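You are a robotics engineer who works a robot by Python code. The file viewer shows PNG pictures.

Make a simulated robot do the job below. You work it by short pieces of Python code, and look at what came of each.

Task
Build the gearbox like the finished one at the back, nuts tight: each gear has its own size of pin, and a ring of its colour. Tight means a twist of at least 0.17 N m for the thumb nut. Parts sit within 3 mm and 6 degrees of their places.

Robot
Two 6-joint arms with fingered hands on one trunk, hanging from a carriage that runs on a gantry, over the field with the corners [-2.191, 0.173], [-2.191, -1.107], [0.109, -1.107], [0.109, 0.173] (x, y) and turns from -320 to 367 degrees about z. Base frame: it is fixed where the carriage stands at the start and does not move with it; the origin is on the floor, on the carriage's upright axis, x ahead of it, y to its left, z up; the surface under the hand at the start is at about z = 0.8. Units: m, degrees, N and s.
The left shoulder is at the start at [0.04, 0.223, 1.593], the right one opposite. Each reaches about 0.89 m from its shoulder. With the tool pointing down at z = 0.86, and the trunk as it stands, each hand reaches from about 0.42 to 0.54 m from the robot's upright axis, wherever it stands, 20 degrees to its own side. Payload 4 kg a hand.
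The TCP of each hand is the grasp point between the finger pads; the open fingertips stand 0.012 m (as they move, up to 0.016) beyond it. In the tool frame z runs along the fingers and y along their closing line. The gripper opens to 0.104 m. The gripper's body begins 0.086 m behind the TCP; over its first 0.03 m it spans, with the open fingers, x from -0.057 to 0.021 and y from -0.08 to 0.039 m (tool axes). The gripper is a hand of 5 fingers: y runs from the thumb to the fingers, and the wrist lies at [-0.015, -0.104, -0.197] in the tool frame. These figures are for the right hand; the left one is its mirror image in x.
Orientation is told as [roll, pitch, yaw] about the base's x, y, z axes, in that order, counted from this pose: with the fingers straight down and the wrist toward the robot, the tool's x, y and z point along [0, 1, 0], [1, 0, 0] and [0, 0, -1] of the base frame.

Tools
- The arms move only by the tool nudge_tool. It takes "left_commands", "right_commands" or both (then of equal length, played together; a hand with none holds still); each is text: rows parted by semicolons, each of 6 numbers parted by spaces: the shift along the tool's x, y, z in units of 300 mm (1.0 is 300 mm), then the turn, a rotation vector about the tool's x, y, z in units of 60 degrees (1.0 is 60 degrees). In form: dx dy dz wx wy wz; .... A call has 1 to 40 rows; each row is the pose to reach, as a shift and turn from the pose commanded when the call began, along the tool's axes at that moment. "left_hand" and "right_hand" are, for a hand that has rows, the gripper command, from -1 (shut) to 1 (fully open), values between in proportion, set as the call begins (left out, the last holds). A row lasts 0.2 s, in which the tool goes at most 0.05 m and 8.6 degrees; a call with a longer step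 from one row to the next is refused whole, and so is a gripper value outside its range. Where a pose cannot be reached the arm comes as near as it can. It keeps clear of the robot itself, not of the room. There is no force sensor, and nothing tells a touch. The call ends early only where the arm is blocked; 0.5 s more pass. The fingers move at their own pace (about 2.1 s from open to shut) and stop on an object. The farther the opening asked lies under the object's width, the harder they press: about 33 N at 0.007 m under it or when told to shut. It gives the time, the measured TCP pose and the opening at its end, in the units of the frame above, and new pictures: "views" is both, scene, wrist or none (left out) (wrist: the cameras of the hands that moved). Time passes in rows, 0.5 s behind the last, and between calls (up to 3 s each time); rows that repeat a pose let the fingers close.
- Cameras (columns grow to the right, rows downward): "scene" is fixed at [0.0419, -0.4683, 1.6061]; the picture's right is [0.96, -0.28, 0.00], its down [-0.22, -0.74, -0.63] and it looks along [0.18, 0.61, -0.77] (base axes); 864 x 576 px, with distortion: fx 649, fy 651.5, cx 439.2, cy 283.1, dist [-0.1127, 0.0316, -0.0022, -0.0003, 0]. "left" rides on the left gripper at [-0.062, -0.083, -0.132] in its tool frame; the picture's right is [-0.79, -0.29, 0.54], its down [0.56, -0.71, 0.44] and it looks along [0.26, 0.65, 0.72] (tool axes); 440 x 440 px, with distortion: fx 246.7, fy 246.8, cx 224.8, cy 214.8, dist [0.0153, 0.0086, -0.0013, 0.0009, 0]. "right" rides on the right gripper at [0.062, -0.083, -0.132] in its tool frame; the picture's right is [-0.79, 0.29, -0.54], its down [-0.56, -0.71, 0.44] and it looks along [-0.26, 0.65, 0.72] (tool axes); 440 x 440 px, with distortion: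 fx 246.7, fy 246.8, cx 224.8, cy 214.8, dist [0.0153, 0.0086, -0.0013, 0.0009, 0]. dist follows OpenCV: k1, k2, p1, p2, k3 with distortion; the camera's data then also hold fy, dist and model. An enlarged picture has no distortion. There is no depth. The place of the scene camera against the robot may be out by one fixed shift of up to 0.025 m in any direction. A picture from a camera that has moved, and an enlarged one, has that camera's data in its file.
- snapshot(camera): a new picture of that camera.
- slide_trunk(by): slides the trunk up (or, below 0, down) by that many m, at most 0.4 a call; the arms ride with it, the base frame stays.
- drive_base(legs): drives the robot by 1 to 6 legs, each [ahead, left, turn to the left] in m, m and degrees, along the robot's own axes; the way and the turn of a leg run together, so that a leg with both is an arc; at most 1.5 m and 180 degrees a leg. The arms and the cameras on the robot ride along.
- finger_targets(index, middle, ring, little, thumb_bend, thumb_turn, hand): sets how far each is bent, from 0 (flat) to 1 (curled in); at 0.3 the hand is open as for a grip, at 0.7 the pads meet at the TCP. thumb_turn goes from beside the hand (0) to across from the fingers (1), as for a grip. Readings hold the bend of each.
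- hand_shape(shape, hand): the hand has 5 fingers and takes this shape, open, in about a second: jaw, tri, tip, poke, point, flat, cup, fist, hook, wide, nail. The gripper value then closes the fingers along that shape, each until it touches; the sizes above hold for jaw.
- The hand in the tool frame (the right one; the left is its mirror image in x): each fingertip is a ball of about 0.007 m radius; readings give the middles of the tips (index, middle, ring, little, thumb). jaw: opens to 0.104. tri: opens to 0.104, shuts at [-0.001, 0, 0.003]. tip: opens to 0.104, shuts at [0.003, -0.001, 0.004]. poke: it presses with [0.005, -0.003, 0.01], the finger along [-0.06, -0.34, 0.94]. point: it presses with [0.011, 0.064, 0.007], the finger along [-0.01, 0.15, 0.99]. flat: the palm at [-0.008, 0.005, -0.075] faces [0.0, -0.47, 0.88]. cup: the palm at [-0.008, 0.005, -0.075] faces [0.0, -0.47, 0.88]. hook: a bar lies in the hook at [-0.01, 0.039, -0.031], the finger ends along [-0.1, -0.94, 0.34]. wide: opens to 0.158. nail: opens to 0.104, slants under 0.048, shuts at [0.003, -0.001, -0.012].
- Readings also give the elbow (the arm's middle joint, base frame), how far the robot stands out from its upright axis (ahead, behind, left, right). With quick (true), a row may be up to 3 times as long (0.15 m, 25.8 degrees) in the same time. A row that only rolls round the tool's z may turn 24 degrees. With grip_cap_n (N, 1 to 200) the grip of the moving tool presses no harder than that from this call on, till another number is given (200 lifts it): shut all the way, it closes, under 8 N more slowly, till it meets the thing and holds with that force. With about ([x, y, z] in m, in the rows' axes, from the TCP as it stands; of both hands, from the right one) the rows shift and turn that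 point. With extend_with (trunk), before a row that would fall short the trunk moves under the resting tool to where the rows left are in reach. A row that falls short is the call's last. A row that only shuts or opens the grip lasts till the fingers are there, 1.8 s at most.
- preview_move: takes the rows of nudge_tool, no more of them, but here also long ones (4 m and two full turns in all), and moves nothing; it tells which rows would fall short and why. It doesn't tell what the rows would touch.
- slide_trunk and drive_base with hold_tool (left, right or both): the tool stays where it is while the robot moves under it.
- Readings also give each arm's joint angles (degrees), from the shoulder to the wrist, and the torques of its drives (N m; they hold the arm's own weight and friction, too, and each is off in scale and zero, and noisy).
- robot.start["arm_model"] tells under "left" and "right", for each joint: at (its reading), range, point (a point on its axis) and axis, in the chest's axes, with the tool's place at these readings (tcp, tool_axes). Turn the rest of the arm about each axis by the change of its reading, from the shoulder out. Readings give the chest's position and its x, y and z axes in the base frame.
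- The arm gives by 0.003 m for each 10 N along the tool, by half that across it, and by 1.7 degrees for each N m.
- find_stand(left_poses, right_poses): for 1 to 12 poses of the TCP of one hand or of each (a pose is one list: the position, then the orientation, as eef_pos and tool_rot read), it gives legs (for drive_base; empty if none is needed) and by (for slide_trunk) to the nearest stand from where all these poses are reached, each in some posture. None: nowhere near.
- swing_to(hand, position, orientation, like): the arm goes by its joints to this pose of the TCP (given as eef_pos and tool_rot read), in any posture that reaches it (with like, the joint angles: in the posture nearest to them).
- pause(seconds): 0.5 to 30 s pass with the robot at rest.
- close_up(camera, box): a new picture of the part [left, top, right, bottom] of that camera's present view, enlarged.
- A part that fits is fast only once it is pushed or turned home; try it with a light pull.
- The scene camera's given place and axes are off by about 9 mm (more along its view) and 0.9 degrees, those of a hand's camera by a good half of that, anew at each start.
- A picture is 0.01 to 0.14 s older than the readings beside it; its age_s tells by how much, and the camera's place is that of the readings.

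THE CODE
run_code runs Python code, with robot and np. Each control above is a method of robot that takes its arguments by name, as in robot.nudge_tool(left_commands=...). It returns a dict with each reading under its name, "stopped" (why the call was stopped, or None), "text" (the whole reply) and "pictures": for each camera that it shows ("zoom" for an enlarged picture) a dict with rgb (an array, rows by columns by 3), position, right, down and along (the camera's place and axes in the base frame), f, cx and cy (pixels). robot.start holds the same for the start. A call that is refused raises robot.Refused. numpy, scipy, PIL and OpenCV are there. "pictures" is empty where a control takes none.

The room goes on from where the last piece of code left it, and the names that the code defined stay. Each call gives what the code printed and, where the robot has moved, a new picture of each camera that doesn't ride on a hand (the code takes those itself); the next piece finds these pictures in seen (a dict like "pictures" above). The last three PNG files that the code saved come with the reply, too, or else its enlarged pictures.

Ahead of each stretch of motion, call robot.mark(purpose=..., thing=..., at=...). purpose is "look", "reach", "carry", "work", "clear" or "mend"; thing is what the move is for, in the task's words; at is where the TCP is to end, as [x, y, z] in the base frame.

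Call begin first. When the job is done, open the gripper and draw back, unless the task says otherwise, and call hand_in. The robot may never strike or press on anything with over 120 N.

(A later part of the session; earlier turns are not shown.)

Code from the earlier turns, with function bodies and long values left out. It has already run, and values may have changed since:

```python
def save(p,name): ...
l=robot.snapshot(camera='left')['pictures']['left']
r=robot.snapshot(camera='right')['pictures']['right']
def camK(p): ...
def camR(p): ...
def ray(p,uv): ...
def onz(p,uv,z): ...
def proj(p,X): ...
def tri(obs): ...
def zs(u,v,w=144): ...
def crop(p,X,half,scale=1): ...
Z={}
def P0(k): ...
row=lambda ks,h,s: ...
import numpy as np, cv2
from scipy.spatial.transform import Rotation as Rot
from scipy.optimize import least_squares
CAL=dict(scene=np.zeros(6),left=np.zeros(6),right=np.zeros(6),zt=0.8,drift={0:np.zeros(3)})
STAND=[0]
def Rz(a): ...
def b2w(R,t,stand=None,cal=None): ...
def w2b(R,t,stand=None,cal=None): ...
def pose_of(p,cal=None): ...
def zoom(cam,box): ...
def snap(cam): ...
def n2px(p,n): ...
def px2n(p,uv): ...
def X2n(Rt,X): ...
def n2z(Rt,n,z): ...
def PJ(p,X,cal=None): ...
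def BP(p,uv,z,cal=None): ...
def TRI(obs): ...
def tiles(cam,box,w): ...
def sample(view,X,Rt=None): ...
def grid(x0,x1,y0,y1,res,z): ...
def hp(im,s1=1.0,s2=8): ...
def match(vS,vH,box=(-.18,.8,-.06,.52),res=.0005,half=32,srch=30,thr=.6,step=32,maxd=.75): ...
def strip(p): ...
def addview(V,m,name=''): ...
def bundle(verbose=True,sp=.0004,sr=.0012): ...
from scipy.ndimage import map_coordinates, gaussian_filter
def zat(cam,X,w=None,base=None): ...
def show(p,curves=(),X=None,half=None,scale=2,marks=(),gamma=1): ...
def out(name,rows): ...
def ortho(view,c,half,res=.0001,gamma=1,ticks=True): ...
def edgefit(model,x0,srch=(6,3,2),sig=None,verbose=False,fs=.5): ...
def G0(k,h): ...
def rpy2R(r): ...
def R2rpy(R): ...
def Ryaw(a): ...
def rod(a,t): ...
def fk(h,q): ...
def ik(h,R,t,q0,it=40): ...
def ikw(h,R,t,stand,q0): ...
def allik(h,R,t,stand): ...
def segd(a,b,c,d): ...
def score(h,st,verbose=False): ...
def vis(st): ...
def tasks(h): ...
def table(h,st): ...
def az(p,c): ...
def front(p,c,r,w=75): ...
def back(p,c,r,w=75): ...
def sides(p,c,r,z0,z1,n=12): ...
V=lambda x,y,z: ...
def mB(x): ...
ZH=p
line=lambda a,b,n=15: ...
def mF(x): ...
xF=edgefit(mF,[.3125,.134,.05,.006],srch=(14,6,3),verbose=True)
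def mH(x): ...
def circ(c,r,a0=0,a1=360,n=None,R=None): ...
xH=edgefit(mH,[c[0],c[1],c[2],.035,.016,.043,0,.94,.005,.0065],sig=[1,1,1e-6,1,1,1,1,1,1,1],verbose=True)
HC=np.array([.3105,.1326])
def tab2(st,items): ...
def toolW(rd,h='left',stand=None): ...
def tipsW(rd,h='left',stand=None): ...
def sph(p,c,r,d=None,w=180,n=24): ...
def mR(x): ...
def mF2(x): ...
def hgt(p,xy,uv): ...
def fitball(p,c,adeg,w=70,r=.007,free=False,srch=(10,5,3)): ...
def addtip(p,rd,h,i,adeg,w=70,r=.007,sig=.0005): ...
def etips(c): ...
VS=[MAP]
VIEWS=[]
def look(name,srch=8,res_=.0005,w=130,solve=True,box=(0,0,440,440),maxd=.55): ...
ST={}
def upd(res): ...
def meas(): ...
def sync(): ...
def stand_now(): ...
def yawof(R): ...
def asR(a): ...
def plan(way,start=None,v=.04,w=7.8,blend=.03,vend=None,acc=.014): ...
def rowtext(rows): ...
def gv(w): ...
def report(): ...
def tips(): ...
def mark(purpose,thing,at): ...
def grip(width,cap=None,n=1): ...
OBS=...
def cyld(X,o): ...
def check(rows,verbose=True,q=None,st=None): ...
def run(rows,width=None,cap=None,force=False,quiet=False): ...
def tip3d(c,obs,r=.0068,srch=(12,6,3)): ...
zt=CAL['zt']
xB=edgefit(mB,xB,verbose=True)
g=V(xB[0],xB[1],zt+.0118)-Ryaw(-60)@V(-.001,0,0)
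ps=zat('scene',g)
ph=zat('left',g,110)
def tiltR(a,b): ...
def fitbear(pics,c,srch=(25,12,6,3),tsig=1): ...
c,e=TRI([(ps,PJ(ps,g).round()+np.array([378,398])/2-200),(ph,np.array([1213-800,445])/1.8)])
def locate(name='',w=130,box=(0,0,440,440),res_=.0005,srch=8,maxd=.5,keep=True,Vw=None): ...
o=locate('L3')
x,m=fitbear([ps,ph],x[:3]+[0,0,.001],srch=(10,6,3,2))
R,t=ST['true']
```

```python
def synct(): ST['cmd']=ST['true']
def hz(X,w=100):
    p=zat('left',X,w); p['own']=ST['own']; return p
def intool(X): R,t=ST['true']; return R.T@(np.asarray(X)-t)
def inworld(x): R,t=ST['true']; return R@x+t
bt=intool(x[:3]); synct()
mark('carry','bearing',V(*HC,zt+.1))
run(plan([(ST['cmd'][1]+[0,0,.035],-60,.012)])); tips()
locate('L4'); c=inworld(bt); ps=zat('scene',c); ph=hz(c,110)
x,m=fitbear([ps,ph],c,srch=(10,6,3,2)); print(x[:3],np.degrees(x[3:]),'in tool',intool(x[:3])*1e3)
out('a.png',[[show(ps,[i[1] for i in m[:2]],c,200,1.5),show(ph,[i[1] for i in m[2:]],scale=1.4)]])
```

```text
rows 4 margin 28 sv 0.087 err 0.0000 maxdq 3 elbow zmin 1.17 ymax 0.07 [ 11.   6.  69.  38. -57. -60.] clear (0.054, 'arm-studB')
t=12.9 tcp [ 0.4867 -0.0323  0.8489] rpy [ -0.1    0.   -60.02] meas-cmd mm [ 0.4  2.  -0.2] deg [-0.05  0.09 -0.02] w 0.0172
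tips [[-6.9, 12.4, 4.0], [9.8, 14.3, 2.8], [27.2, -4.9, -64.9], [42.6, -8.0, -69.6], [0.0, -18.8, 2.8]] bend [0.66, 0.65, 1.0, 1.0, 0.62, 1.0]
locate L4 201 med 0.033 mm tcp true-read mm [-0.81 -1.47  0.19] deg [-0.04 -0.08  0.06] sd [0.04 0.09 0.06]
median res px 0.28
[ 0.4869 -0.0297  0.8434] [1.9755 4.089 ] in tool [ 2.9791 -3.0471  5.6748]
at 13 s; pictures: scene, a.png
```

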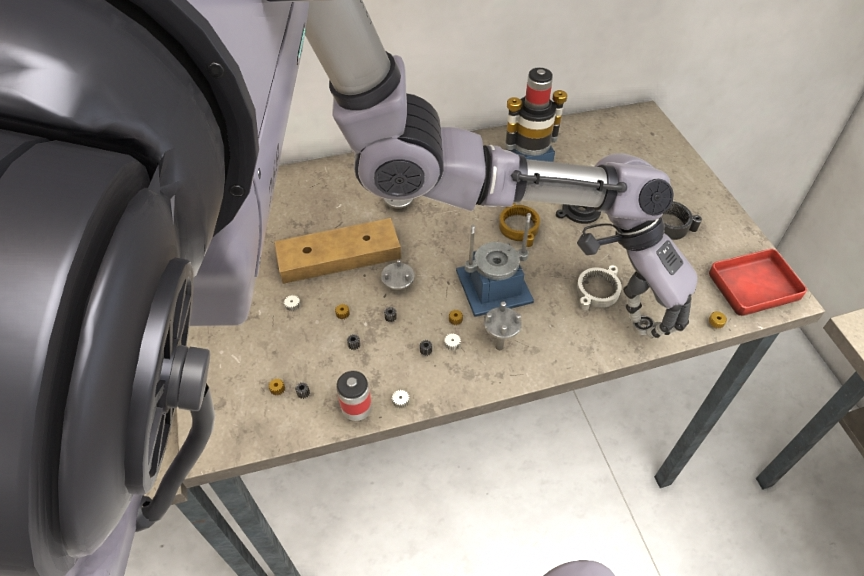

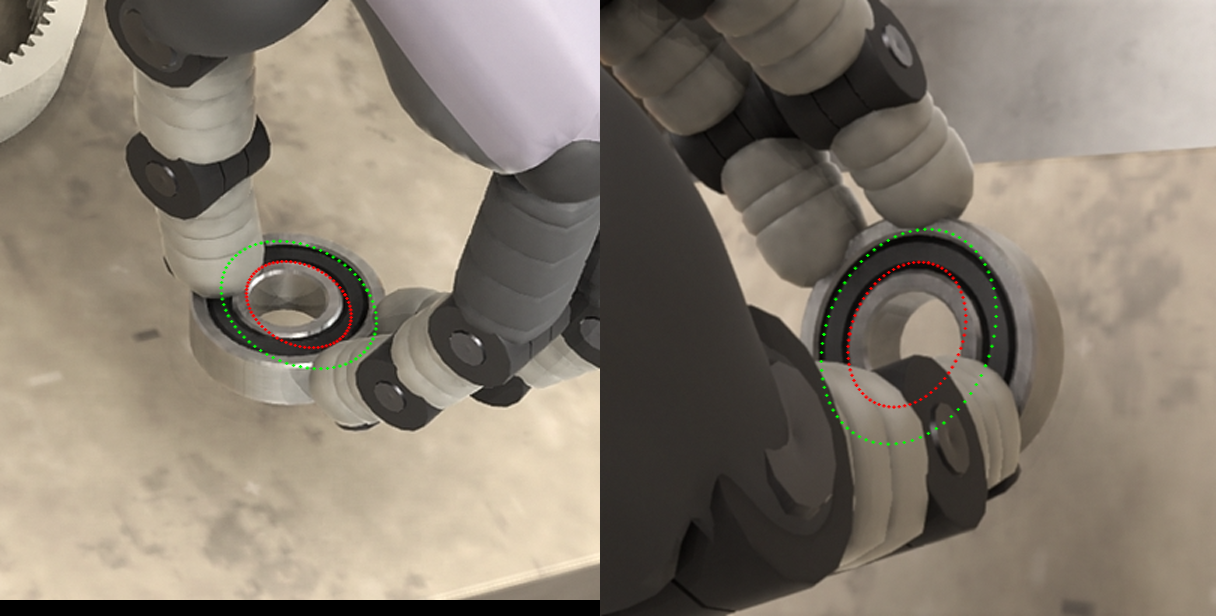

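```python
synct(); t=ST['cmd'][1]
mark('mend','bearing',V(t[0],t[1],zt+.0165))
run(plan([(V(t[0],t[1],zt+.0175),-60,.01)])); tips()
grip(.046); tips()
locate('L5'); c=inworld(V(.002,-.004,0)); c[2]=zt+.0097; ps=zat('scene',c); ph=hz(c,110)
out('a.png',[[show(ps,[circ(c,xB[3])],c,200,1.5),show(ph,[circ(c,xB[3])],scale=1.4)]])
```

```text
rows 4 margin 28 sv 0.085 err 0.0000 maxdq 3 elbow zmin 1.17 ymax 0.07 [ 13.   5.  59.  40. -52. -66.] clear (0.052, 'arm-studB')
t=14.2 tcp [ 0.4882 -0.0351  0.8217] rpy [ -0.1   -0.2  -60.02] meas-cmd mm [ 2.3 -1.3  2.6] deg [-0.22 -0.01 -0.02] w 0.005
tips [[-6.0, 6.0, 3.9], [9.9, 9.7, 3.7], [26.7, -7.6, -57.1], [42.3, -9.9, -63.6], [-0.9, -10.0, 2.5]] bend [0.7, 0.68, 0.96, 0.97, 0.67, 1.0]
rows 1 margin 28 sv 0.085 err 0.0000 maxdq 0 elbow zmin 1.17 ymax 0.06 [ 13.   5.  59.  40. -52. -66.] clear (0.052, 'arm-studB')
t=15.5 tcp [ 0.4862 -0.0349  0.8191] rpy [ -0.1   -0.1  -60.02] meas-cmd mm [ 0.3 -1.1 -0. ] deg [-0.14  0.04 -0.02] w 0.0466
tips [[-8.6, 29.5, 3.9], [9.6, 29.5, 4.2], [26.3, -7.2, -55.2], [42.1, -10.6, -61.7], [0.7, -31.8, 2.7]] bend [0.52, 0.53, 0.95, 0.96, 0.52, 1.0]
locate L5 110 med 0.031 mm tcp true-read mm [-1.16 -0.35  0.01] deg [ 0.03 -0.11  0.03] sd [0.05 0.09 0.07]
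at 15 s; pictures: scene, a.png
```

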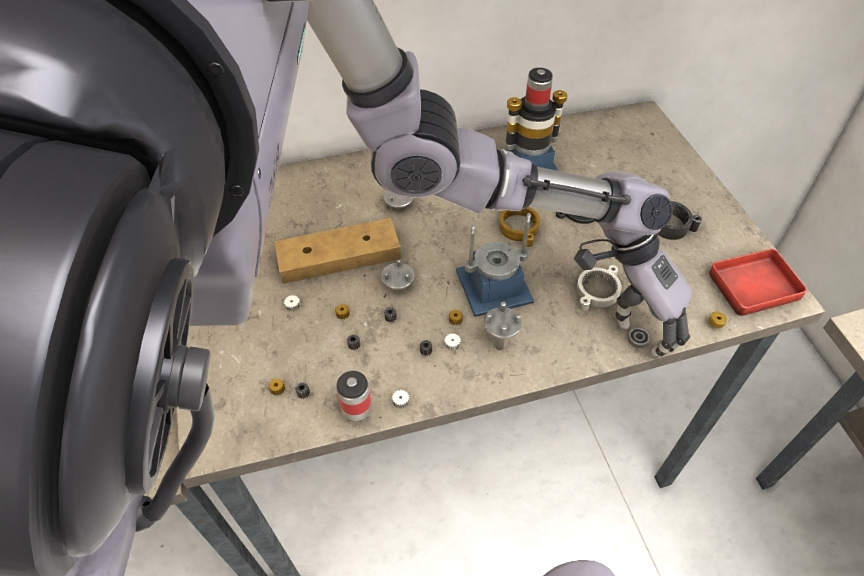

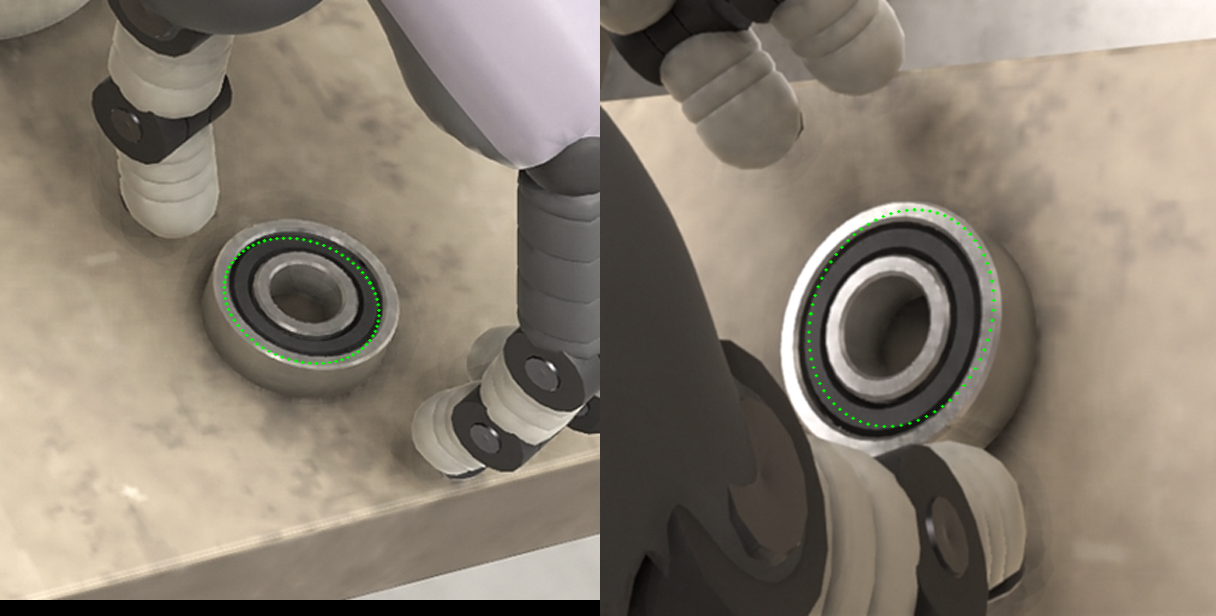

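```python
def Rx(a): return Rot.from_euler('x',a,degrees=True).as_matrix()
def RT(y,tx=-2.): return Ryaw(y)@Rx(tx)
c,e=TRI([(ps,PJ(ps,c).round()+np.array([307,293])/1.5-200),(ph,np.array([888-600,327])/1.4)])
x,m=fitbear([ps,ph],c,srch=(6,3,2)); print(x[:3],x[2]-zt,np.degrees(x[3:]))
synct(); g=V(x[0],x[1],zt+.0097)-Ryaw(-60)@V(.0018,-.0005,0)
mark('mend','bearing',g)
run(plan([(g+[0,0,.004],RT(-60),.008),(g,RT(-60),.004)],blend=.003)); tips()
grip(0,cap=6); tips()
locate('L6'); c=V(*x[:3]); ps=zat('scene',c); ph=hz(c,110)
x,m=fitbear([ps,ph],c,srch=(16,8,3,2)); print(x[:3],x[2]-zt,np.degrees(x[3:]),'in tool',intool(x[:3])*1e3,'tcp h',ST['true'][1][2]-zt)
out('a.png',[[show(ps,[i[1] for i in m[:2]],c,200,1.5),show(ph,[i[1] for i in m[2:]],scale=1.4)]])
```

```text
median res px 0.18
[ 0.4865 -0.0295  0.8108] 0.009197931551237049 [ 0.0548 -0.1591]
rows 3 margin 29 sv 0.077 err 0.0000 maxdq 2 elbow zmin 1.17 ymax 0.07 [ 14.   6.  57.  45. -50. -69.] clear (0.039, 'arm-studB')
t=16.4 tcp [ 0.4872 -0.0289  0.8124] rpy [ -0.1   -1.8  -60.02] meas-cmd mm [2.  1.9 1.1] deg [ 0.12  0.19 -0.03] w 0.0462
tips [[-8.6, 29.5, 3.9], [9.6, 29.5, 4.2], [26.3, -7.2, -55.2], [42.1, -10.6, -61.7], [-0.4, -30.8, 3.4]] bend [0.52, 0.53, 0.95, 0.96, 0.52, 1.0]
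rows 1 margin 29 sv 0.077 err 0.0000 maxdq 1 elbow zmin 1.17 ymax 0.07 [ 14.   6.  57.  45. -50. -69.] clear (0.039, 'arm-studB')
t=18.3 tcp [ 0.4874 -0.029   0.8131] rpy [  0.    -1.6  -60.02] meas-cmd mm [2.2 1.8 1.8] deg [ 0.35  0.2  -0.02] w 0.0236
tips [[-6.1, 14.1, 4.8], [9.6, 14.6, 4.2], [26.4, -7.5, -59.7], [42.4, -9.9, -64.6], [0.6, -24.7, 3.2]] bend [0.64, 0.64, 0.98, 0.99, 0.57, 1.0]
locate L6 142 med 0.035 mm tcp true-read mm [-1.32 -1.24 -0.14] deg [ 0.07 -0.03  0.04] sd [0.05 0.08 0.06]
median res px 0.36
[ 0.4864 -0.0298  0.8108] 0.00914796564621434 [-1.4604  5.3126] in tool [ 0.4714 -0.2418  2.195 ] tcp h 0.011348169303573186
at 18 s; pictures: scene, a.png
```

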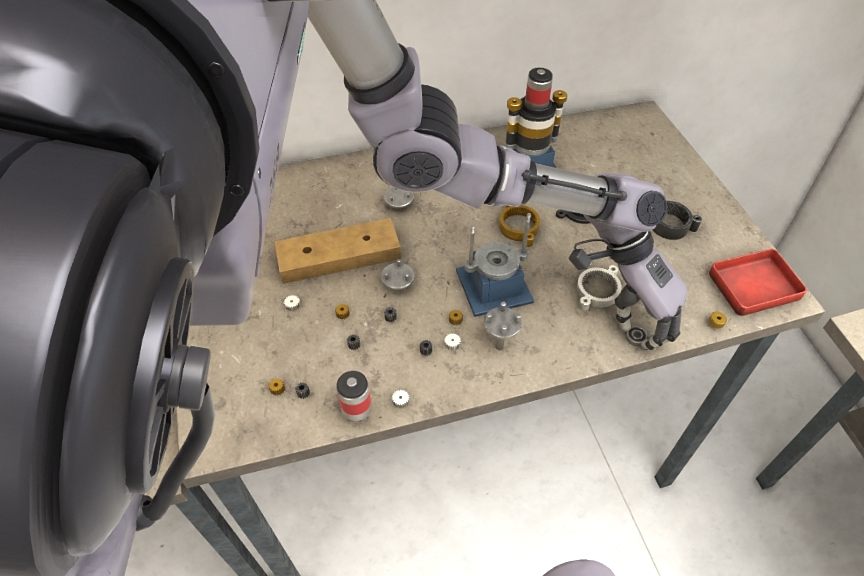

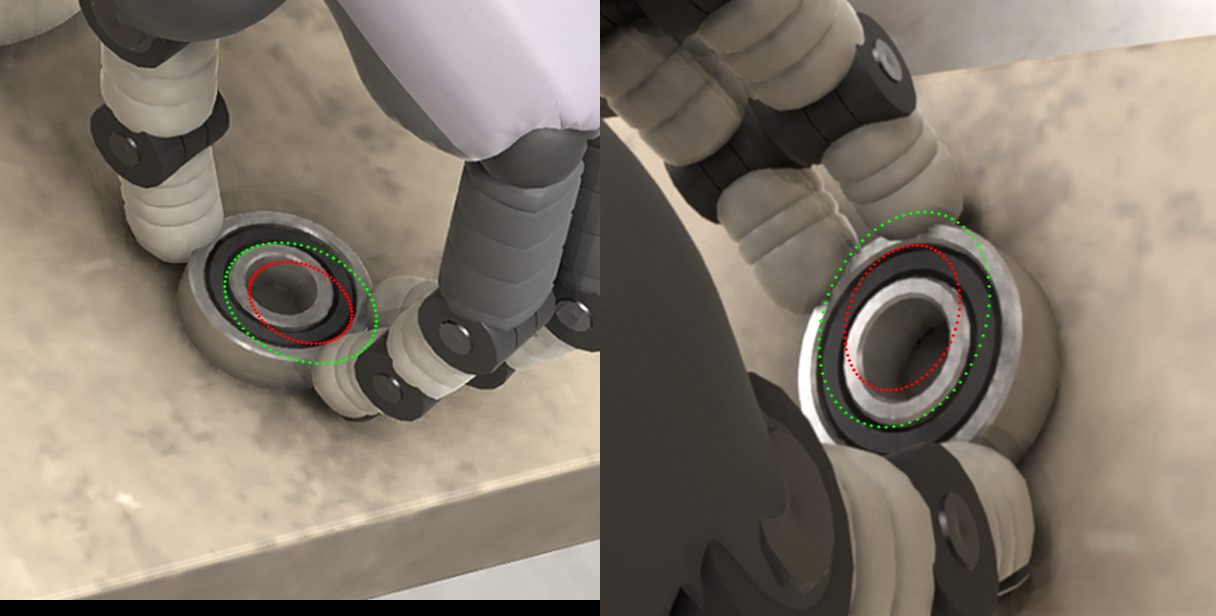

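```python
c,e=TRI([(ps,PJ(ps,c).round()+np.array([281,290])/1.5-200),(ph,np.array([907-600,352])/1.4)])
x,m=fitbear([ps,ph],c,srch=(6,3,2)); print(x[:3],x[2]-zt,np.degrees(x[3:]),'in tool',intool(x[:3])*1e3)
Tw=[inworld(np.array(a)) for a in ST['rd']['left_fingertips']]
for i in (0,1,4): print(i,'h %.1f dist %.1f'%((Tw[i][2]-zt)*1e3,np.linalg.norm(Tw[i][:2]-x[:2])*1e3))
ph2=hz(c+[0,0,.003],74); ph3=hz(Tw[4],74)
sp=lambda p:[sph(p,Tw[i],.007) for i in (0,1,4)]
out('a.png',[[show(ps,sp(ps),c,130,3.5)],[show(ph2,sp(ph2),scale=1.8),show(ph3,sp(ph3),scale=1.8)]])
```

```text
median res px 0.17
[ 0.4847 -0.0258  0.811 ] 0.009380660006984787 [0.488  0.2649] in tool [ 1.0579 -4.5929  1.8446]
0 h 6.9 dist 20.1
1 h 7.6 dist 21.1
4 h 7.5 dist 20.1
at 18 s; pictures: a.png
```

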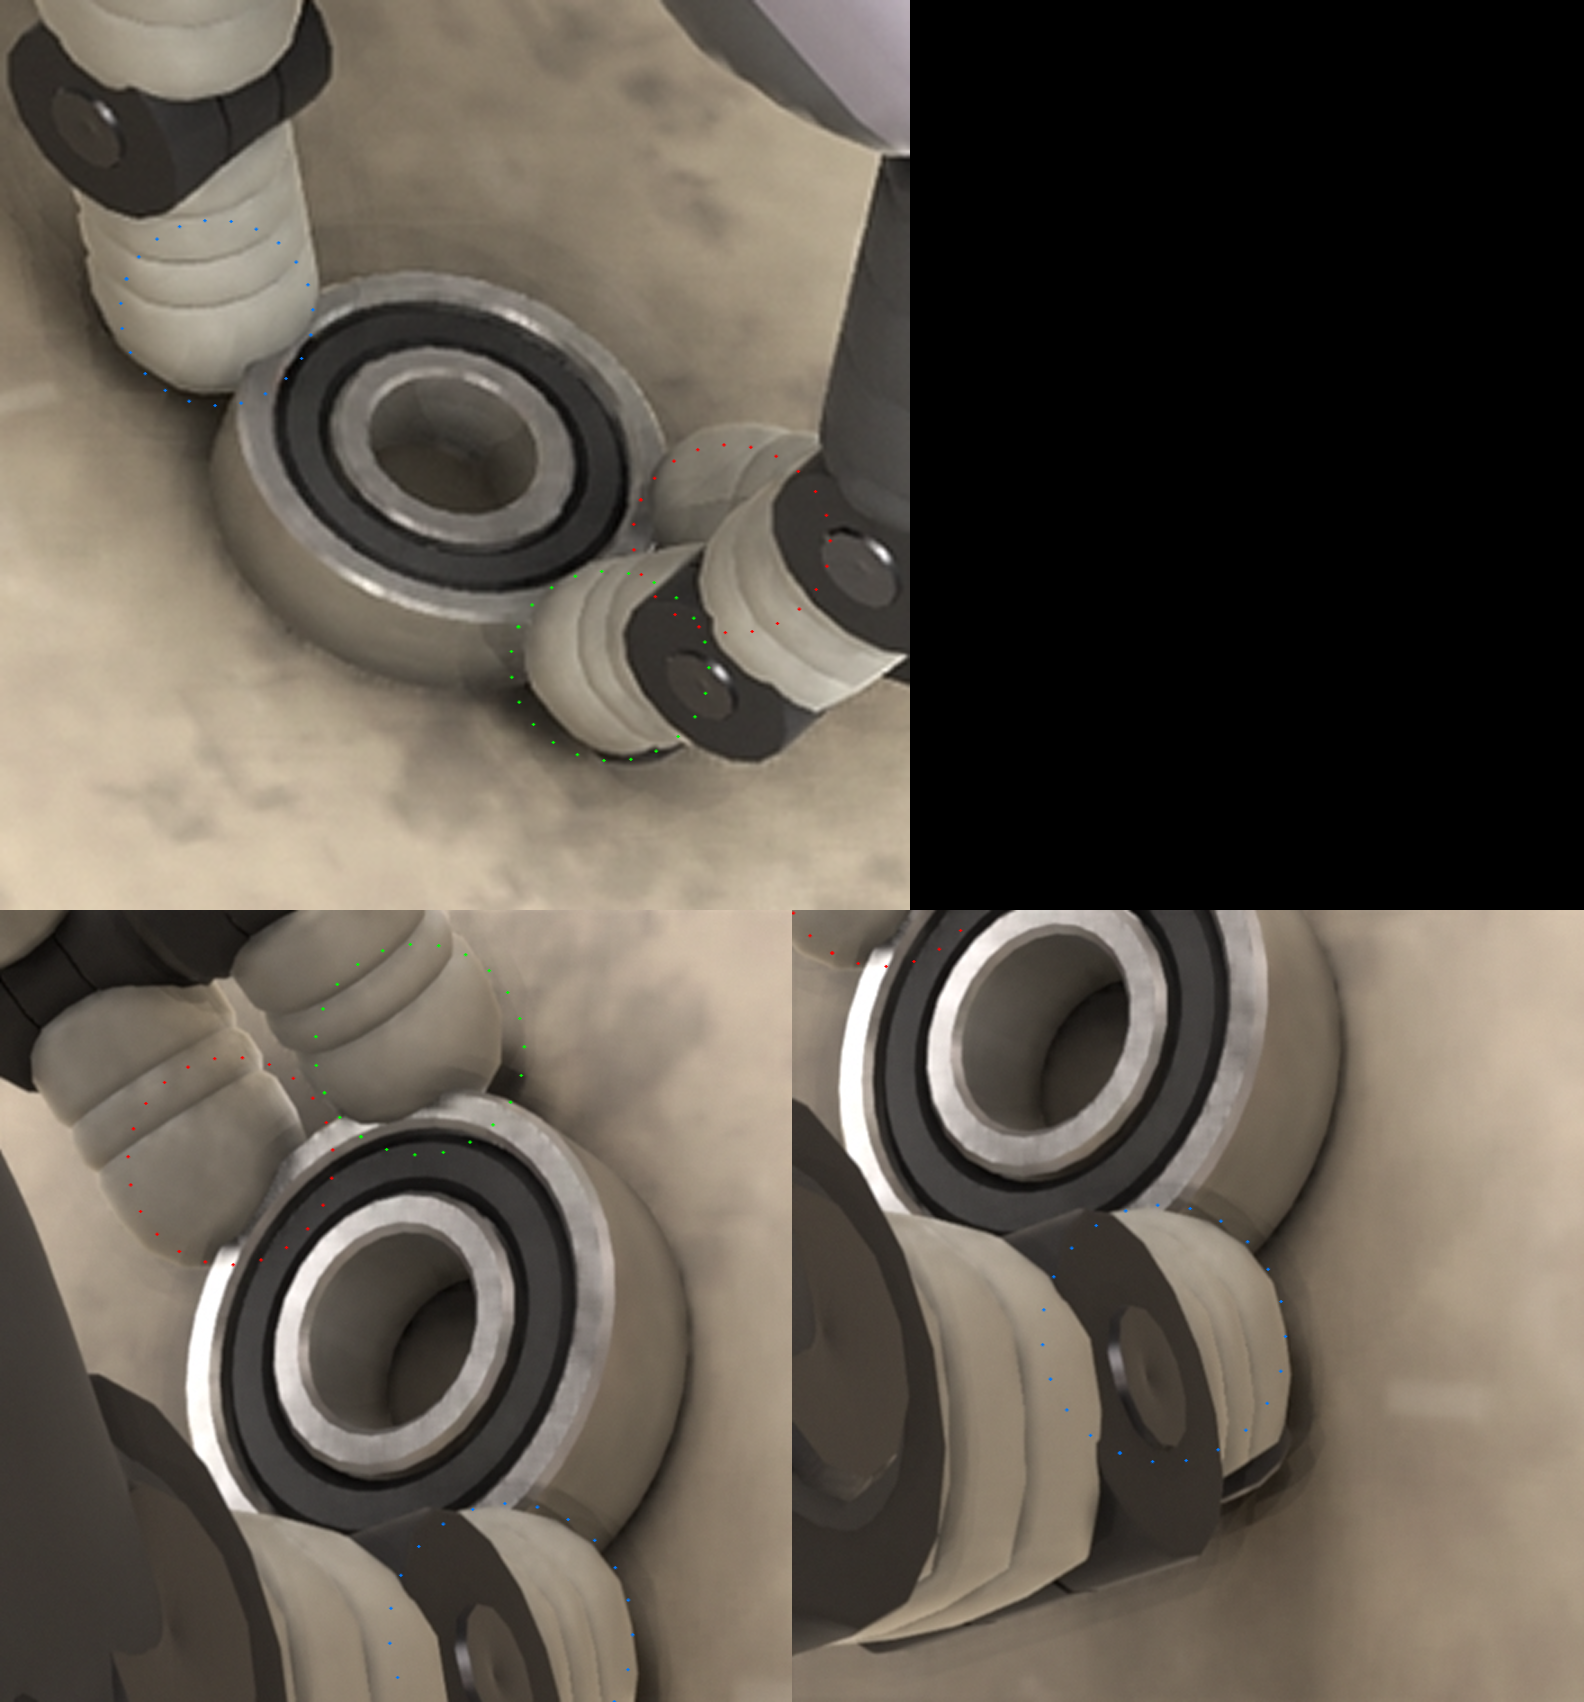

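```python
bt=intool(x[:3])
mark('carry','bearing',V(*HC,zt+.1))
run(plan([(ST['cmd'][1]+[0,0,.016],RT(-60),.008)])); tips()
locate('L7'); c=inworld(bt); ps=zat('scene',c); ph=hz(c,110)
x,m=fitbear([ps,ph],c,srch=(10,6,3,2)); print(x[:3],np.degrees(x[3:]),'in tool',intool(x[:3])*1e3, 'true-cmd',(ST['true'][1]-ST['cmd'][1])*1e3)
out('a.png',[[show(ps,[i[1] for i in m[:2]],c,200,1.5),show(ph,[i[1] for i in m[2:]],scale=1.4)]])
```

```text
rows 3 margin 29 sv 0.081 err 0.0000 maxdq 2 elbow zmin 1.17 ymax 0.07 [ 12.   7.  63.  43. -53. -66.] clear (0.042, 'arm-studB')
t=19.2 tcp [ 0.4867 -0.0299  0.8273] rpy [ -0.    -1.9  -60.12] meas-cmd mm [ 1.5  0.9 -0. ] deg [ 0.09  0.05 -0.12] w 0.0226
tips [[-6.8, 16.0, 4.1], [9.6, 14.6, 4.2], [27.1, -5.1, -63.4], [42.8, -7.8, -68.8], [0.6, -24.7, 3.2]] bend [0.63, 0.64, 1.0, 1.0, 0.57, 1.0]
locate L7 184 med 0.044 mm tcp true-read mm [ 0.66 -0.34 -1.24] deg [ 0.   -0.04  0.03] sd [0.04 0.08 0.06]
median res px 0.42
[ 0.4859 -0.0267  0.8235] [-6.8477  8.5248] in tool [ 0.4994 -3.8581  2.4395] true-cmd [ 2.1805  0.5982 -1.2525]
at 19 s; pictures: scene, a.png
```

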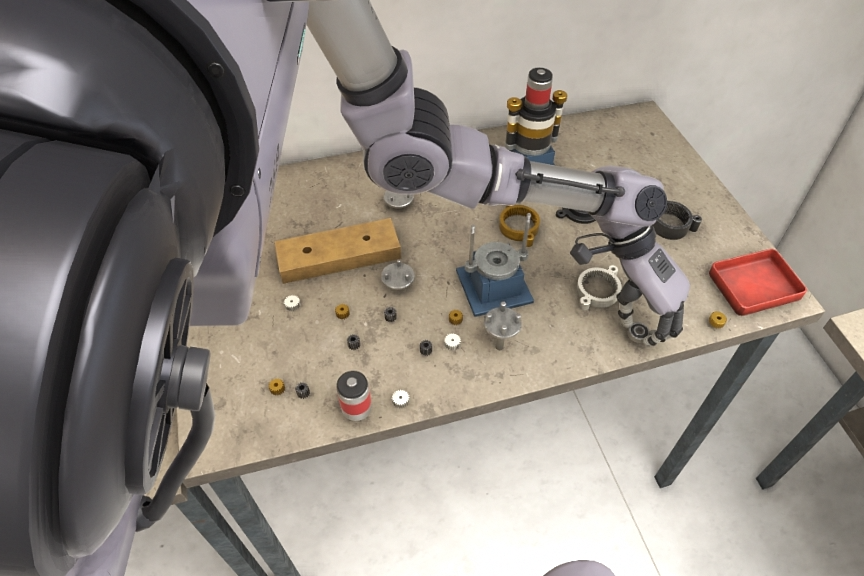

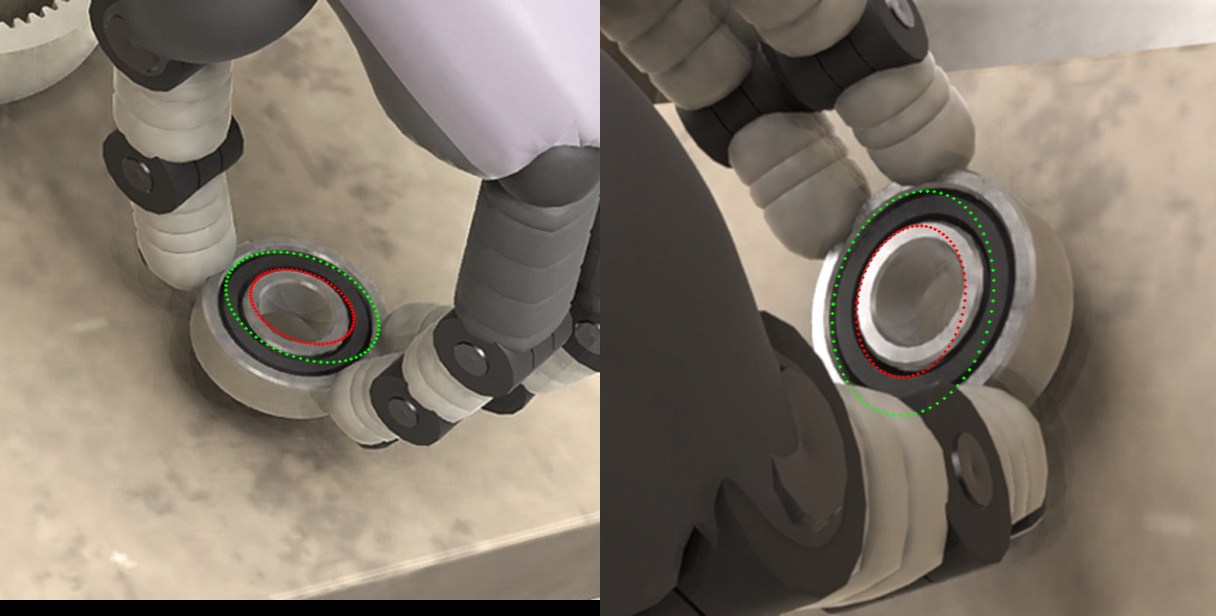

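```python
def grads(p):
    if '_gx' not in p:
        g=gaussian_filter(np.sqrt(p['rgb'].astype(np.float32)+5),(1.2,1.2,0)); p['_gy'],p['_gx']=np.gradient(g,axis=(0,1))
    return p['_gx'],p['_gy']
def coarse(p,curves,rad=40,cap=.35):
    gx,gy=grads(p); H_,W_=gx.shape[:2]; d=np.arange(-rad,rad+1); S=np.zeros((len(d),len(d)))
    for c in curves:
        q=PJ(p,c); t=np.gradient(q,axis=0); nn=np.c_[-t[:,1],t[:,0]]; nn/=np.linalg.norm(nn,axis=1,keepdims=True)+1e-9; acc=np.zeros(S.shape+(3,))
        for (u,v),n in zip(np.round(q).astype(int),nn):
            ix=np.ix_(np.clip(v+d,0,H_-1),np.clip(u+d,0,W_-1)); acc+=np.clip(gx[ix]*n[0]+gy[ix]*n[1],-cap,cap)
        S+=np.linalg.norm(acc,axis=-1)
    i,j=np.unravel_index(S.argmax(),S.shape); return np.array([d[j],d[i]])
def find3d(pics,curvesf,c,rad=40):
    return TRI([(p,PJ(p,c)+coarse(p,curvesf(p,c),rad)) for p in pics])
bc=lambda p,c:[circ(c,xB[3]),circ(c,xB[4])]
c2,e=find3d([ps,ph],bc,c); print(e)
x,m=fitbear([ps,ph],c2,srch=(6,3,2)); print(x[:3],np.degrees(x[3:]),'in tool',intool(x[:3])*1e3, ST['rd']['time'])
out('a.png',[[show(ps,[i[1] for i in m[:2]],c,200,1.5),show(ph,[i[1] for i in m[2:]],scale=1.4)]])
```

```text
[array([ 0.4, -0.3]), array([0.8, 0. ])]
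median res px 0.46
[ 0.4844 -0.0277  0.8236] [ 0.9779 -0.6761] in tool [-1.2455 -3.7801  2.3374] 19.2
at 19 s; pictures: a.png
```

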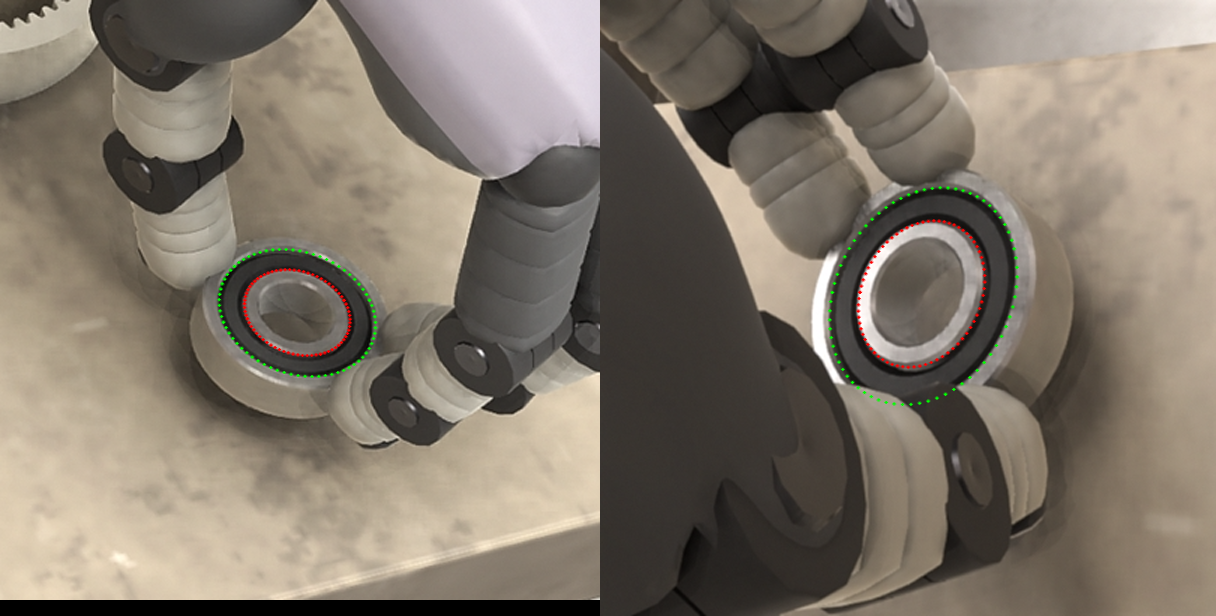

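```python
Rt0=rpy2R(robot.start['left_tool_rot']); tt0=np.array(robot.start['left_eef_pos']); MR=Rt0.T@camR(l); Mt=Rt0.T@(l['position']-tt0); print(Mt,MR.T)
def tool_from(p,own=None):
    q=dict(strip(p)); q.pop('own',None)
    if own is not None: q['own']=own
    R,t=pose_of(q); c=CAL['left']; Rm=MR@Rot.from_rotvec(c[3:]).as_matrix(); tm=Mt+MR@c[:3]
    Rt=R@Rm.T; return Rt,t-Rt@tm
def locate(name='',w=130,box=(0,0,440,440),res_=.0005,srch=8,maxd=.5,keep=True,Vw=None):
    Vw=Vw or tiles('left',box,w); t=pose_of(Vw[0])[1]
    bx=(max(-.18,t[0]-.45),min(.8,t[0]+.45),max(-.064,t[1]-.45),min(.52,t[1]+.45))
    m,_,_=match(VS,Vw,box=bx,res=res_,srch=srch,thr=.8,maxd=maxd,half=20,step=16)
    if len(m)<8: print('too few',len(m)); return None
    RS=pose_of(VS[0]); p=strip(Vw[0]); p.pop('own',None); XS=n2z(RS,m[:,:2],CAL['zt'])
    def f(o): return np.r_[(XS-n2z(pose_of(dict(p,own=o)),m[:,2:4],CAL['zt']))[:,:2].ravel()/.00012,o/([.002]*3+[.005]*3)]
    s=least_squares(f,np.zeros(6),loss='cauchy',x_scale=.001); o=s.x
    sd=np.sqrt(np.diag(np.linalg.inv(s.jac.T@s.jac)))
    ST['own']=o; ST['true']=tool_from(p,o); ST['view']=Vw; ST['campos']=p['position']; Rr,tr=tool_from(p); R,t=ST['true']
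    print('locate',name,len(m),'med %.3f'%(np.median(np.abs(s.fun))*.12),'sd %.2f'%(sd[:3].max()*1e3),'tcp',t,np.round(R2rpy(R),2),'true-read',np.round((t-tr)*1e3,2),'true-cmd',np.round((t-ST['cmd'][1])*1e3,2),np.round(np.degrees(Rot.from_matrix(R@ST['cmd'][0].T).as_rotvec()),2))
    if keep: addview(Vw,m,name)
    for q in Vw: q['own']=o
    return o
def hz(X,w=100):
    b=dict(l,cam='left',stand=STAND[0]); s=ST['view'][0]
    for k in ('position','right','down','along','own'): b[k]=s[k]
    b.pop('_R',None); p=zat('left',X,w,b)
    for k in ('position','right','down','along','own'): p[k]=s[k]
    return p
print([ (v['p']['position']) for v in VIEWS[-3:]],[q['position'] for q in ST['view']][::5],ph['position'],meas()[1],tool_from(ph)[1])
locate('L7b',keep=False); ps=zat('scene',x[:3]); ph=hz(x[:3],110)
x,m=fitbear([ps,ph],x[:3],srch=(6,3,2)); print(x[:3],np.degrees(x[3:]),'in tool',intool(x[:3])*1e3)
v=VIEWS[-2]; print(v['name'],tool_from(v['p'])[1])
out('a.png',[[show(ps,[i[1] for i in m[:2]],x[:3],100,2),show(ph,[i[1] for i in m[2:]],scale=1)]])
```

```text
[-0.0612 -0.0826 -0.1309] [[-0.7895 -0.2874  0.5423]
 [ 0.5569 -0.707   0.436 ]
 [ 0.2581  0.6462  0.7182]]
[array([0.3937, 0.0059, 0.9516]), array([0.3921, 0.0158, 0.9428]), array([0.3894, 0.0137, 0.957 ])] [array([0.3894, 0.0137, 0.957 ]), array([0.3894, 0.0137, 0.957 ]), array([0.3894, 0.0137, 0.957 ]), array([0.3894, 0.0137, 0.957 ])] [0.3894 0.0137 0.957 ] [ 0.4867 -0.0299  0.8273] [ 0.4853 -0.0304  0.8288]
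locate L7b 165 med 0.040 sd 0.08 tcp [ 0.486  -0.0308  0.8276] [ -0.02  -1.86 -60.06] true-read [ 0.63 -0.35 -1.23] true-cmd [0.78 0.07 0.29] [ 0.11  0.09 -0.06]
median res px 0.49
[ 0.4844 -0.0277  0.8235] [ 1.0797 -0.8756] in tool [ 0.2304 -3.5662  3.9522]
L6 [ 0.4878 -0.028   0.8143]
at 19 s; pictures: a.png
```

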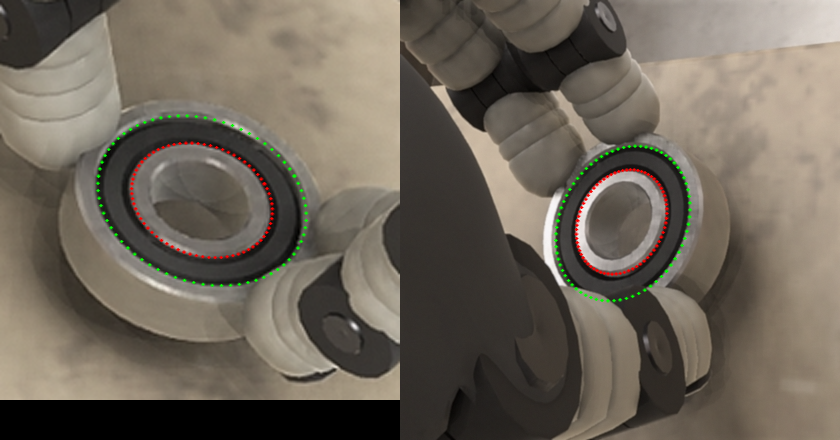

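```python
s=robot.snapshot(camera='left'); print(s.keys(), s['text'][:400])
s2=robot.close_up(camera='left',box=[100,100,200,200]); print(s2.keys()); print(s['pictures']['left']['position'],s2['pictures']['zoom']['position'])
Rr0=rpy2R(robot.start['right_tool_rot']); print(Rr0.T@(r['position']-np.array(robot.start['right_eef_pos'])))
```

```text
dict_keys(['stopped', 'text', 'taken', 'pictures']) taken
dict_keys(['stopped', 'text', '4.42 times; it has an f, cx and cy of its own', 'pictures'])
[0.3894 0.0137 0.957 ] [0.3894 0.0137 0.957 ]
[ 0.0617 -0.0832 -0.1316]
at 19 s; pictures: 277_zoom.png
```

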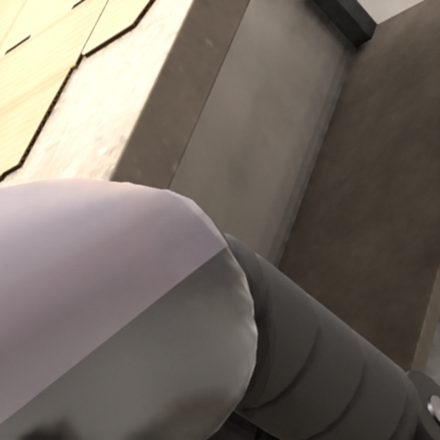

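```python
Mt=V(-.0617,-.083,-.1317); ST['true']=tool_from(ST['view'][0],ST['own']); bt=intool(x[:3]); print(bt)
zt=CAL['zt']
xF=edgefit(mF,[xF[0]-.001,xF[1]-.001,xF[2],xF[3]],srch=(14,6,3)); print(xF)
p=ZH; c=BP(p,[850/2,635/2],zt+.0696)
xH=edgefit(mH,np.r_[c,xH[3:]],sig=[1,1,1e-6,1,1,1,1,1,1,1],verbose=True); print('housing',xH)
HC=xH[:2].copy(); ZHT=xH[2]
OBS['studA']=([HC[0]-.043,HC[1]],.004,ZHT+.084); OBS['studB']=([HC[0]+.043,HC[1]],.004,ZHT+.084)
synct(); Rh=RT(-128); hov=V(*HC,ZHT+.0097+.014)-Rh@bt; t=ST['cmd'][1]
mark('carry','bearing',hov)
rows=plan([(V(t[0]-.02,t[1]+.03,ZHT+.115),RT(-78),.03),(V(hov[0],hov[1],ZHT+.112),Rh,.035),(hov,Rh,.022)],blend=[.06,.022])
for R,t in rows: print(np.round(t,3),round(yawof(R)))
check(rows)
```

```text
[-0.0003 -0.004   0.0031]
[0.308  0.1315 0.0496 0.0065]
median res px 0.30
housing [ 0.308   0.1314  0.8712  0.0345  0.0162  0.043  -0.003   0.94    0.0053  0.0063]
[ 0.485 -0.029  0.836] -61
[ 0.483 -0.025  0.857] -64
[ 0.479 -0.02   0.885] -67
[ 0.476 -0.015  0.913] -70
[ 0.472 -0.009  0.941] -73
[0.462 0.001 0.968] -78
[0.445 0.016 0.982] -84
[0.426 0.032 0.985] -91
[0.405 0.049 0.985] -97
[0.384 0.066 0.985] -104
[0.363 0.083 0.984] -110
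[0.342 0.1   0.984] -117
[0.32  0.116 0.983] -123
[0.306 0.128 0.968] -128
[0.306 0.128 0.947] -128
[0.306 0.128 0.926] -128
[0.306 0.128 0.906] -128
[0.306 0.128 0.898] -128
rows 18 margin 15 sv 0.092 err 0.0000 maxdq 7 elbow zmin 1.16 ymax 0.27 [  -8.   28.   91.   64.  -99. -113.] clear (0.037, 'wrist-studB')
at 19 s; pictures: none, as the robot has not moved
```

```python
run(rows); tips()
locate('L8',srch=10); c=inworld(bt); ps=zat('scene',c); ph=hz(c-[0,0,.01],130)
c2,e=find3d([ps,ph],bc,c,30); print(e)
x,m=fitbear([ps,ph],c2,srch=(6,3,2)); print(x[:3],np.degrees(x[3:]),'in tool',intool(x[:3])*1e3)
H3=V(*HC,ZHT)
hc=[circ(H3,.017),circ(H3,.0345)]+[circ(H3+[s*.043,0,0],.003) for s in (-1,1)]+[circ(H3+[s*.043,0,.068],.003) for s in (-1,1)]
pw=hz(c,260)
out('a.png',[[show(ps,[i[1] for i in m[:2]],scale=1.2)],[show(ph,[i[1] for i in m[2:]]+hc,scale=1.8),show(pw,hc,scale=1.8)]])
```

```text
rows 18 margin 15 sv 0.092 err 0.0000 maxdq 7 elbow zmin 1.16 ymax 0.27 [  -8.   28.   91.   64.  -99. -113.] clear (0.037, 'wrist-studB')
t=24.0 tcp [0.3084 0.131  0.8983] rpy [  -0.2    -2.2  -128.02] meas-cmd mm [2.6 2.8 0.1] deg [-0.03  0.28 -0.03] w 0.0217
tips [[-7.2, 14.7, 4.3], [9.6, 14.6, 4.2], [27.1, -5.1, -63.4], [42.8, -7.8, -68.8], [0.6, -24.7, 3.2]] bend [0.64, 0.64, 1.0, 1.0, 0.58, 1.0]
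locate L8 628 med 0.033 sd 0.03 tcp [0.3077 0.1288 0.8999] [  -0.09   -2.2  -128.09] true-read [-0.13 -0.82  0.49] true-cmd [1.89 0.64 1.78] [-0.1   0.2  -0.09]
[array([ 0.5, -0.1]), array([ 0.4, -0.5])]
median res px 0.29
[0.3103 0.1329 0.8976] [0.817  0.4304] in tool [-0.4553 -4.9244  2.1344]
at 24 s; pictures: scene, a.png
```

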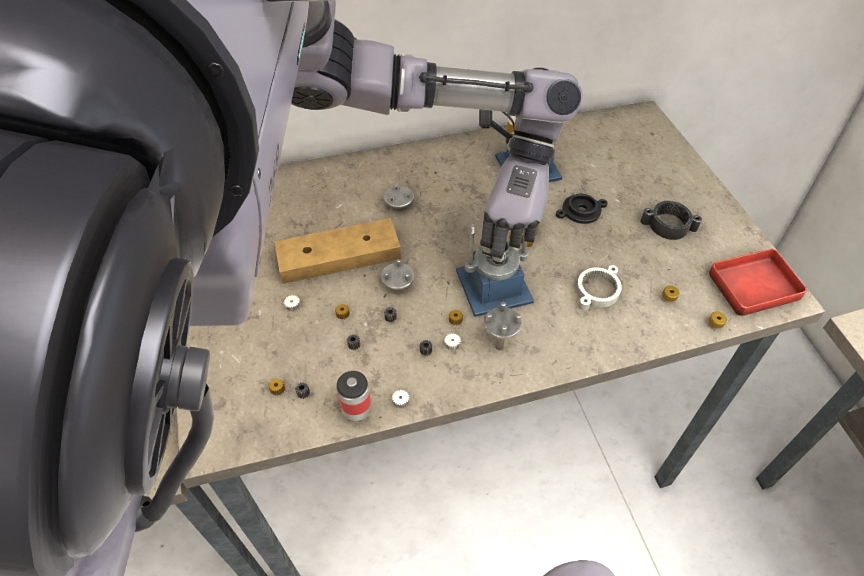

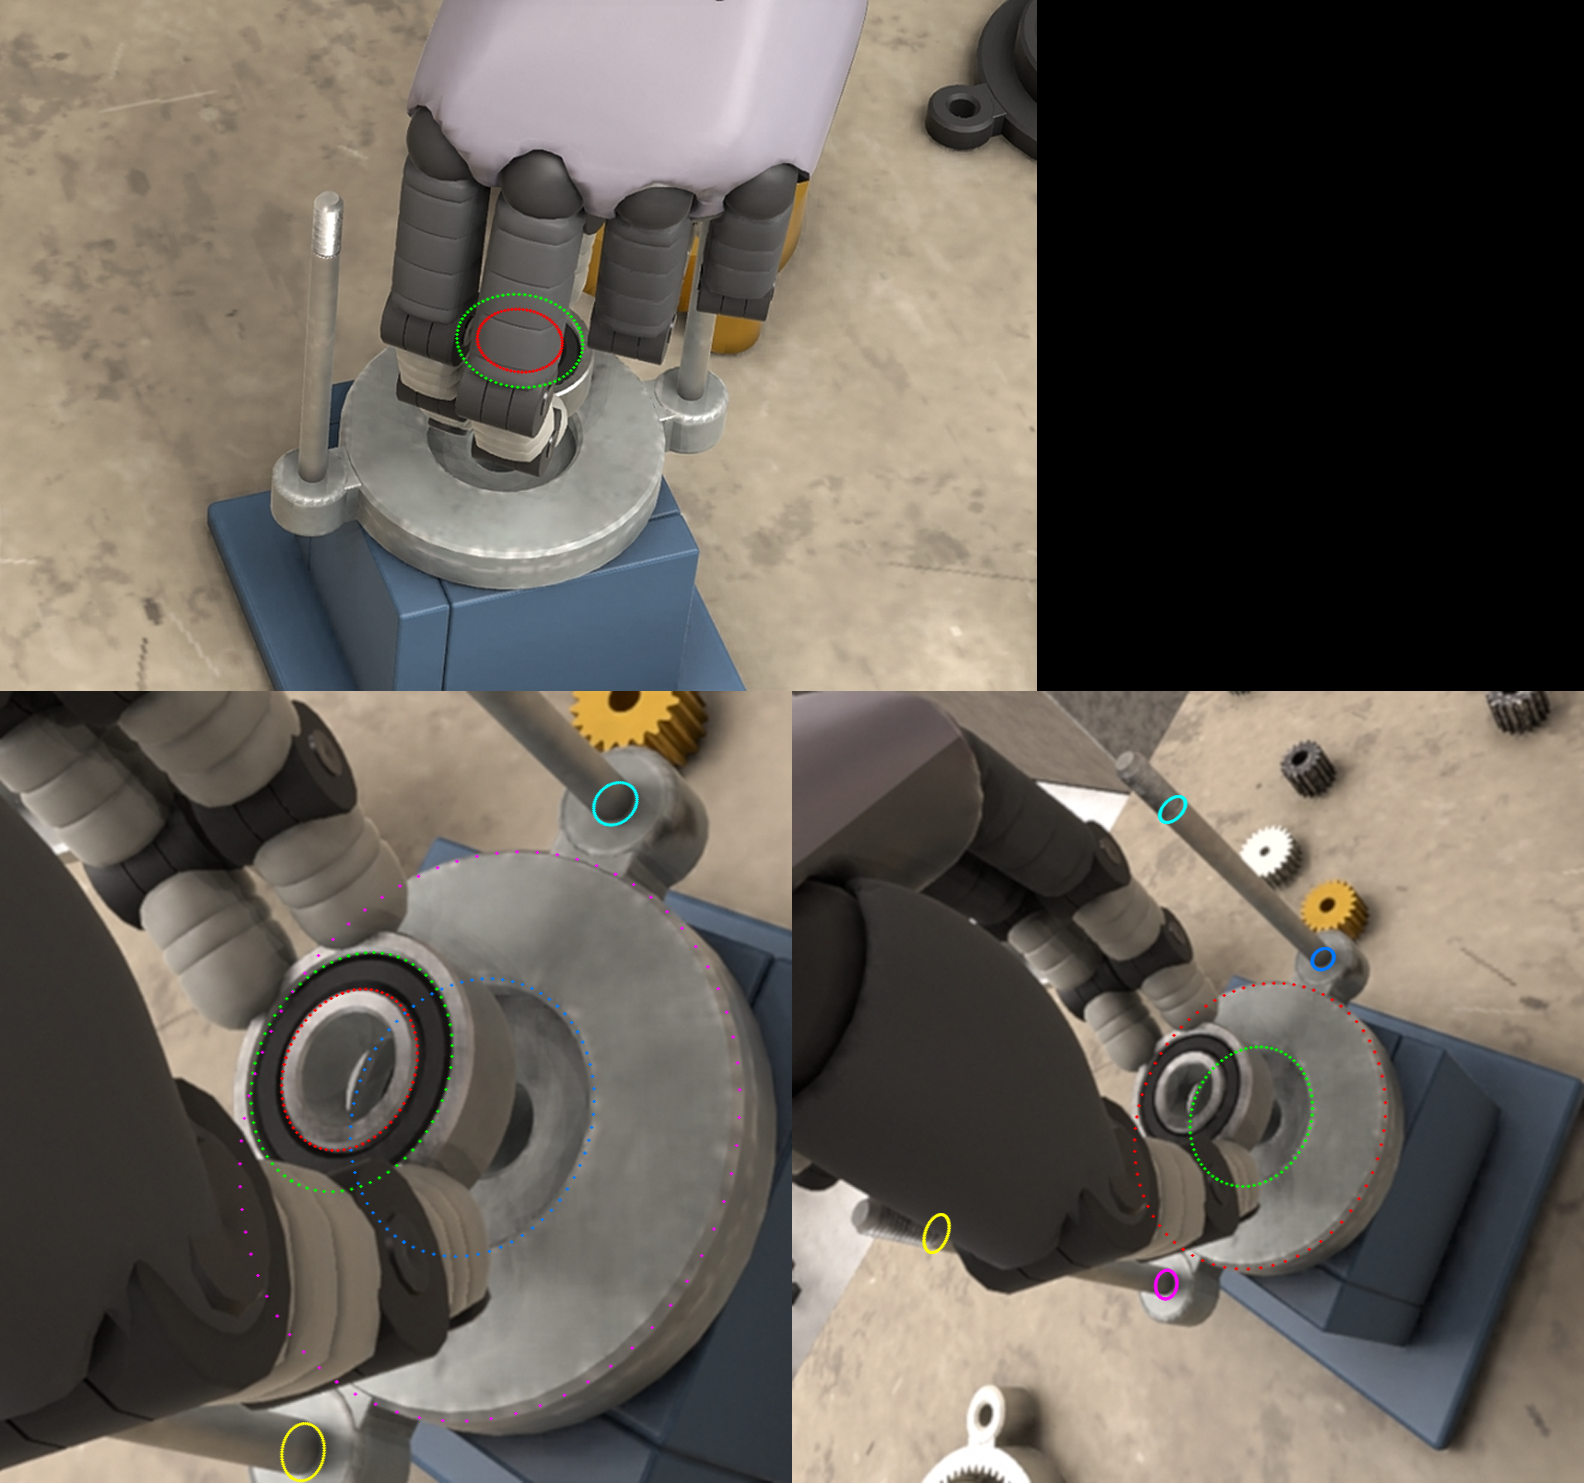

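```python
pa=hz(H3+[-.043,0,.03],140); pb=hz(H3+[.043,0,0],74); pc=hz(H3,130)
def mH2(x):
    c=x[:3]; u=V(np.cos(x[3]),np.sin(x[3]),0); y=np.r_[c,xH[3:]]; y[6]=x[3]
    L=mH_(ZH,y)
    L+=[(pa,q) for q in sides(pa,c-.043*u,.003,c[2]+.008,c[2]+.06)]+[(pa,front(pa,c-.043*u,.003,60))]
    L+=[(pb,q) for q in sides(pb,c+.043*u,.003,c[2]+.003,c[2]+.012)]+[(pb,front(pb,c+.043*u,.003,60))]
    L+=[(pc,front(pc,c,.017,35))]
    return L
def mH_(p,x):
    cx,cy,zh,ro,rp,s,a,zs,d,rh=x; c=V(cx,cy,zh); u=V(np.cos(a),np.sin(a),0)
    L=[(p,back(p,c-[0,0,.0007],ro,55)),(p,front(p,c,rp+.0008,50)),(p,back(p,c-[0,0,.0008],rp,60))]
    for sg in (-1,1):
        L+=[(p,q) for q in sides(p,c+sg*s*u,.003,zh+.008,zh+.055)]+[(p,front(p,c+sg*s*u,.003,60))]
    return L
y=edgefit(mH2,np.r_[H3,xH[6]],verbose=True); print(y,y[:3]-H3,y[2]-zt)
H3=y[:3].copy(); HC=H3[:2]; ZHT=H3[2]; HA=y[3]
ph=hz(x[:3],74)
def m(x):
    R=tiltR(x[3],x[4]); return [(ps,circ(x[:3],xB[3],-70,40,R=R)),(ph,circ(x[:3],xB[3],120,360,R=R)),(ph,circ(x[:3],xB[4],R=R))]
x=edgefit(m,x,srch=(5,3,2),verbose=True); print(x[:3],np.degrees(x[3:]),intool(x[:3])*1e3)
out('a.png',[[show(ps,[m(x)[0][1]],x[:3],80,4),show(ph,[i[1] for i in m(x)[1:]],scale=1.5)],[show(q,[i[1] for i in mH2(y) if i[0] is q],scale=1.2) for q in (pa,pb,pc)]])
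```

```text
median res px 0.39
[ 0.3077  0.1311  0.8716 -0.0014] [-0.0003 -0.0004  0.0004] 0.06998893443484355
median res px 0.27
[0.3102 0.1323 0.8967] [0.2364 0.7777] [-0.1139 -4.4244  3.0615]
at 24 s; pictures: a.png
```

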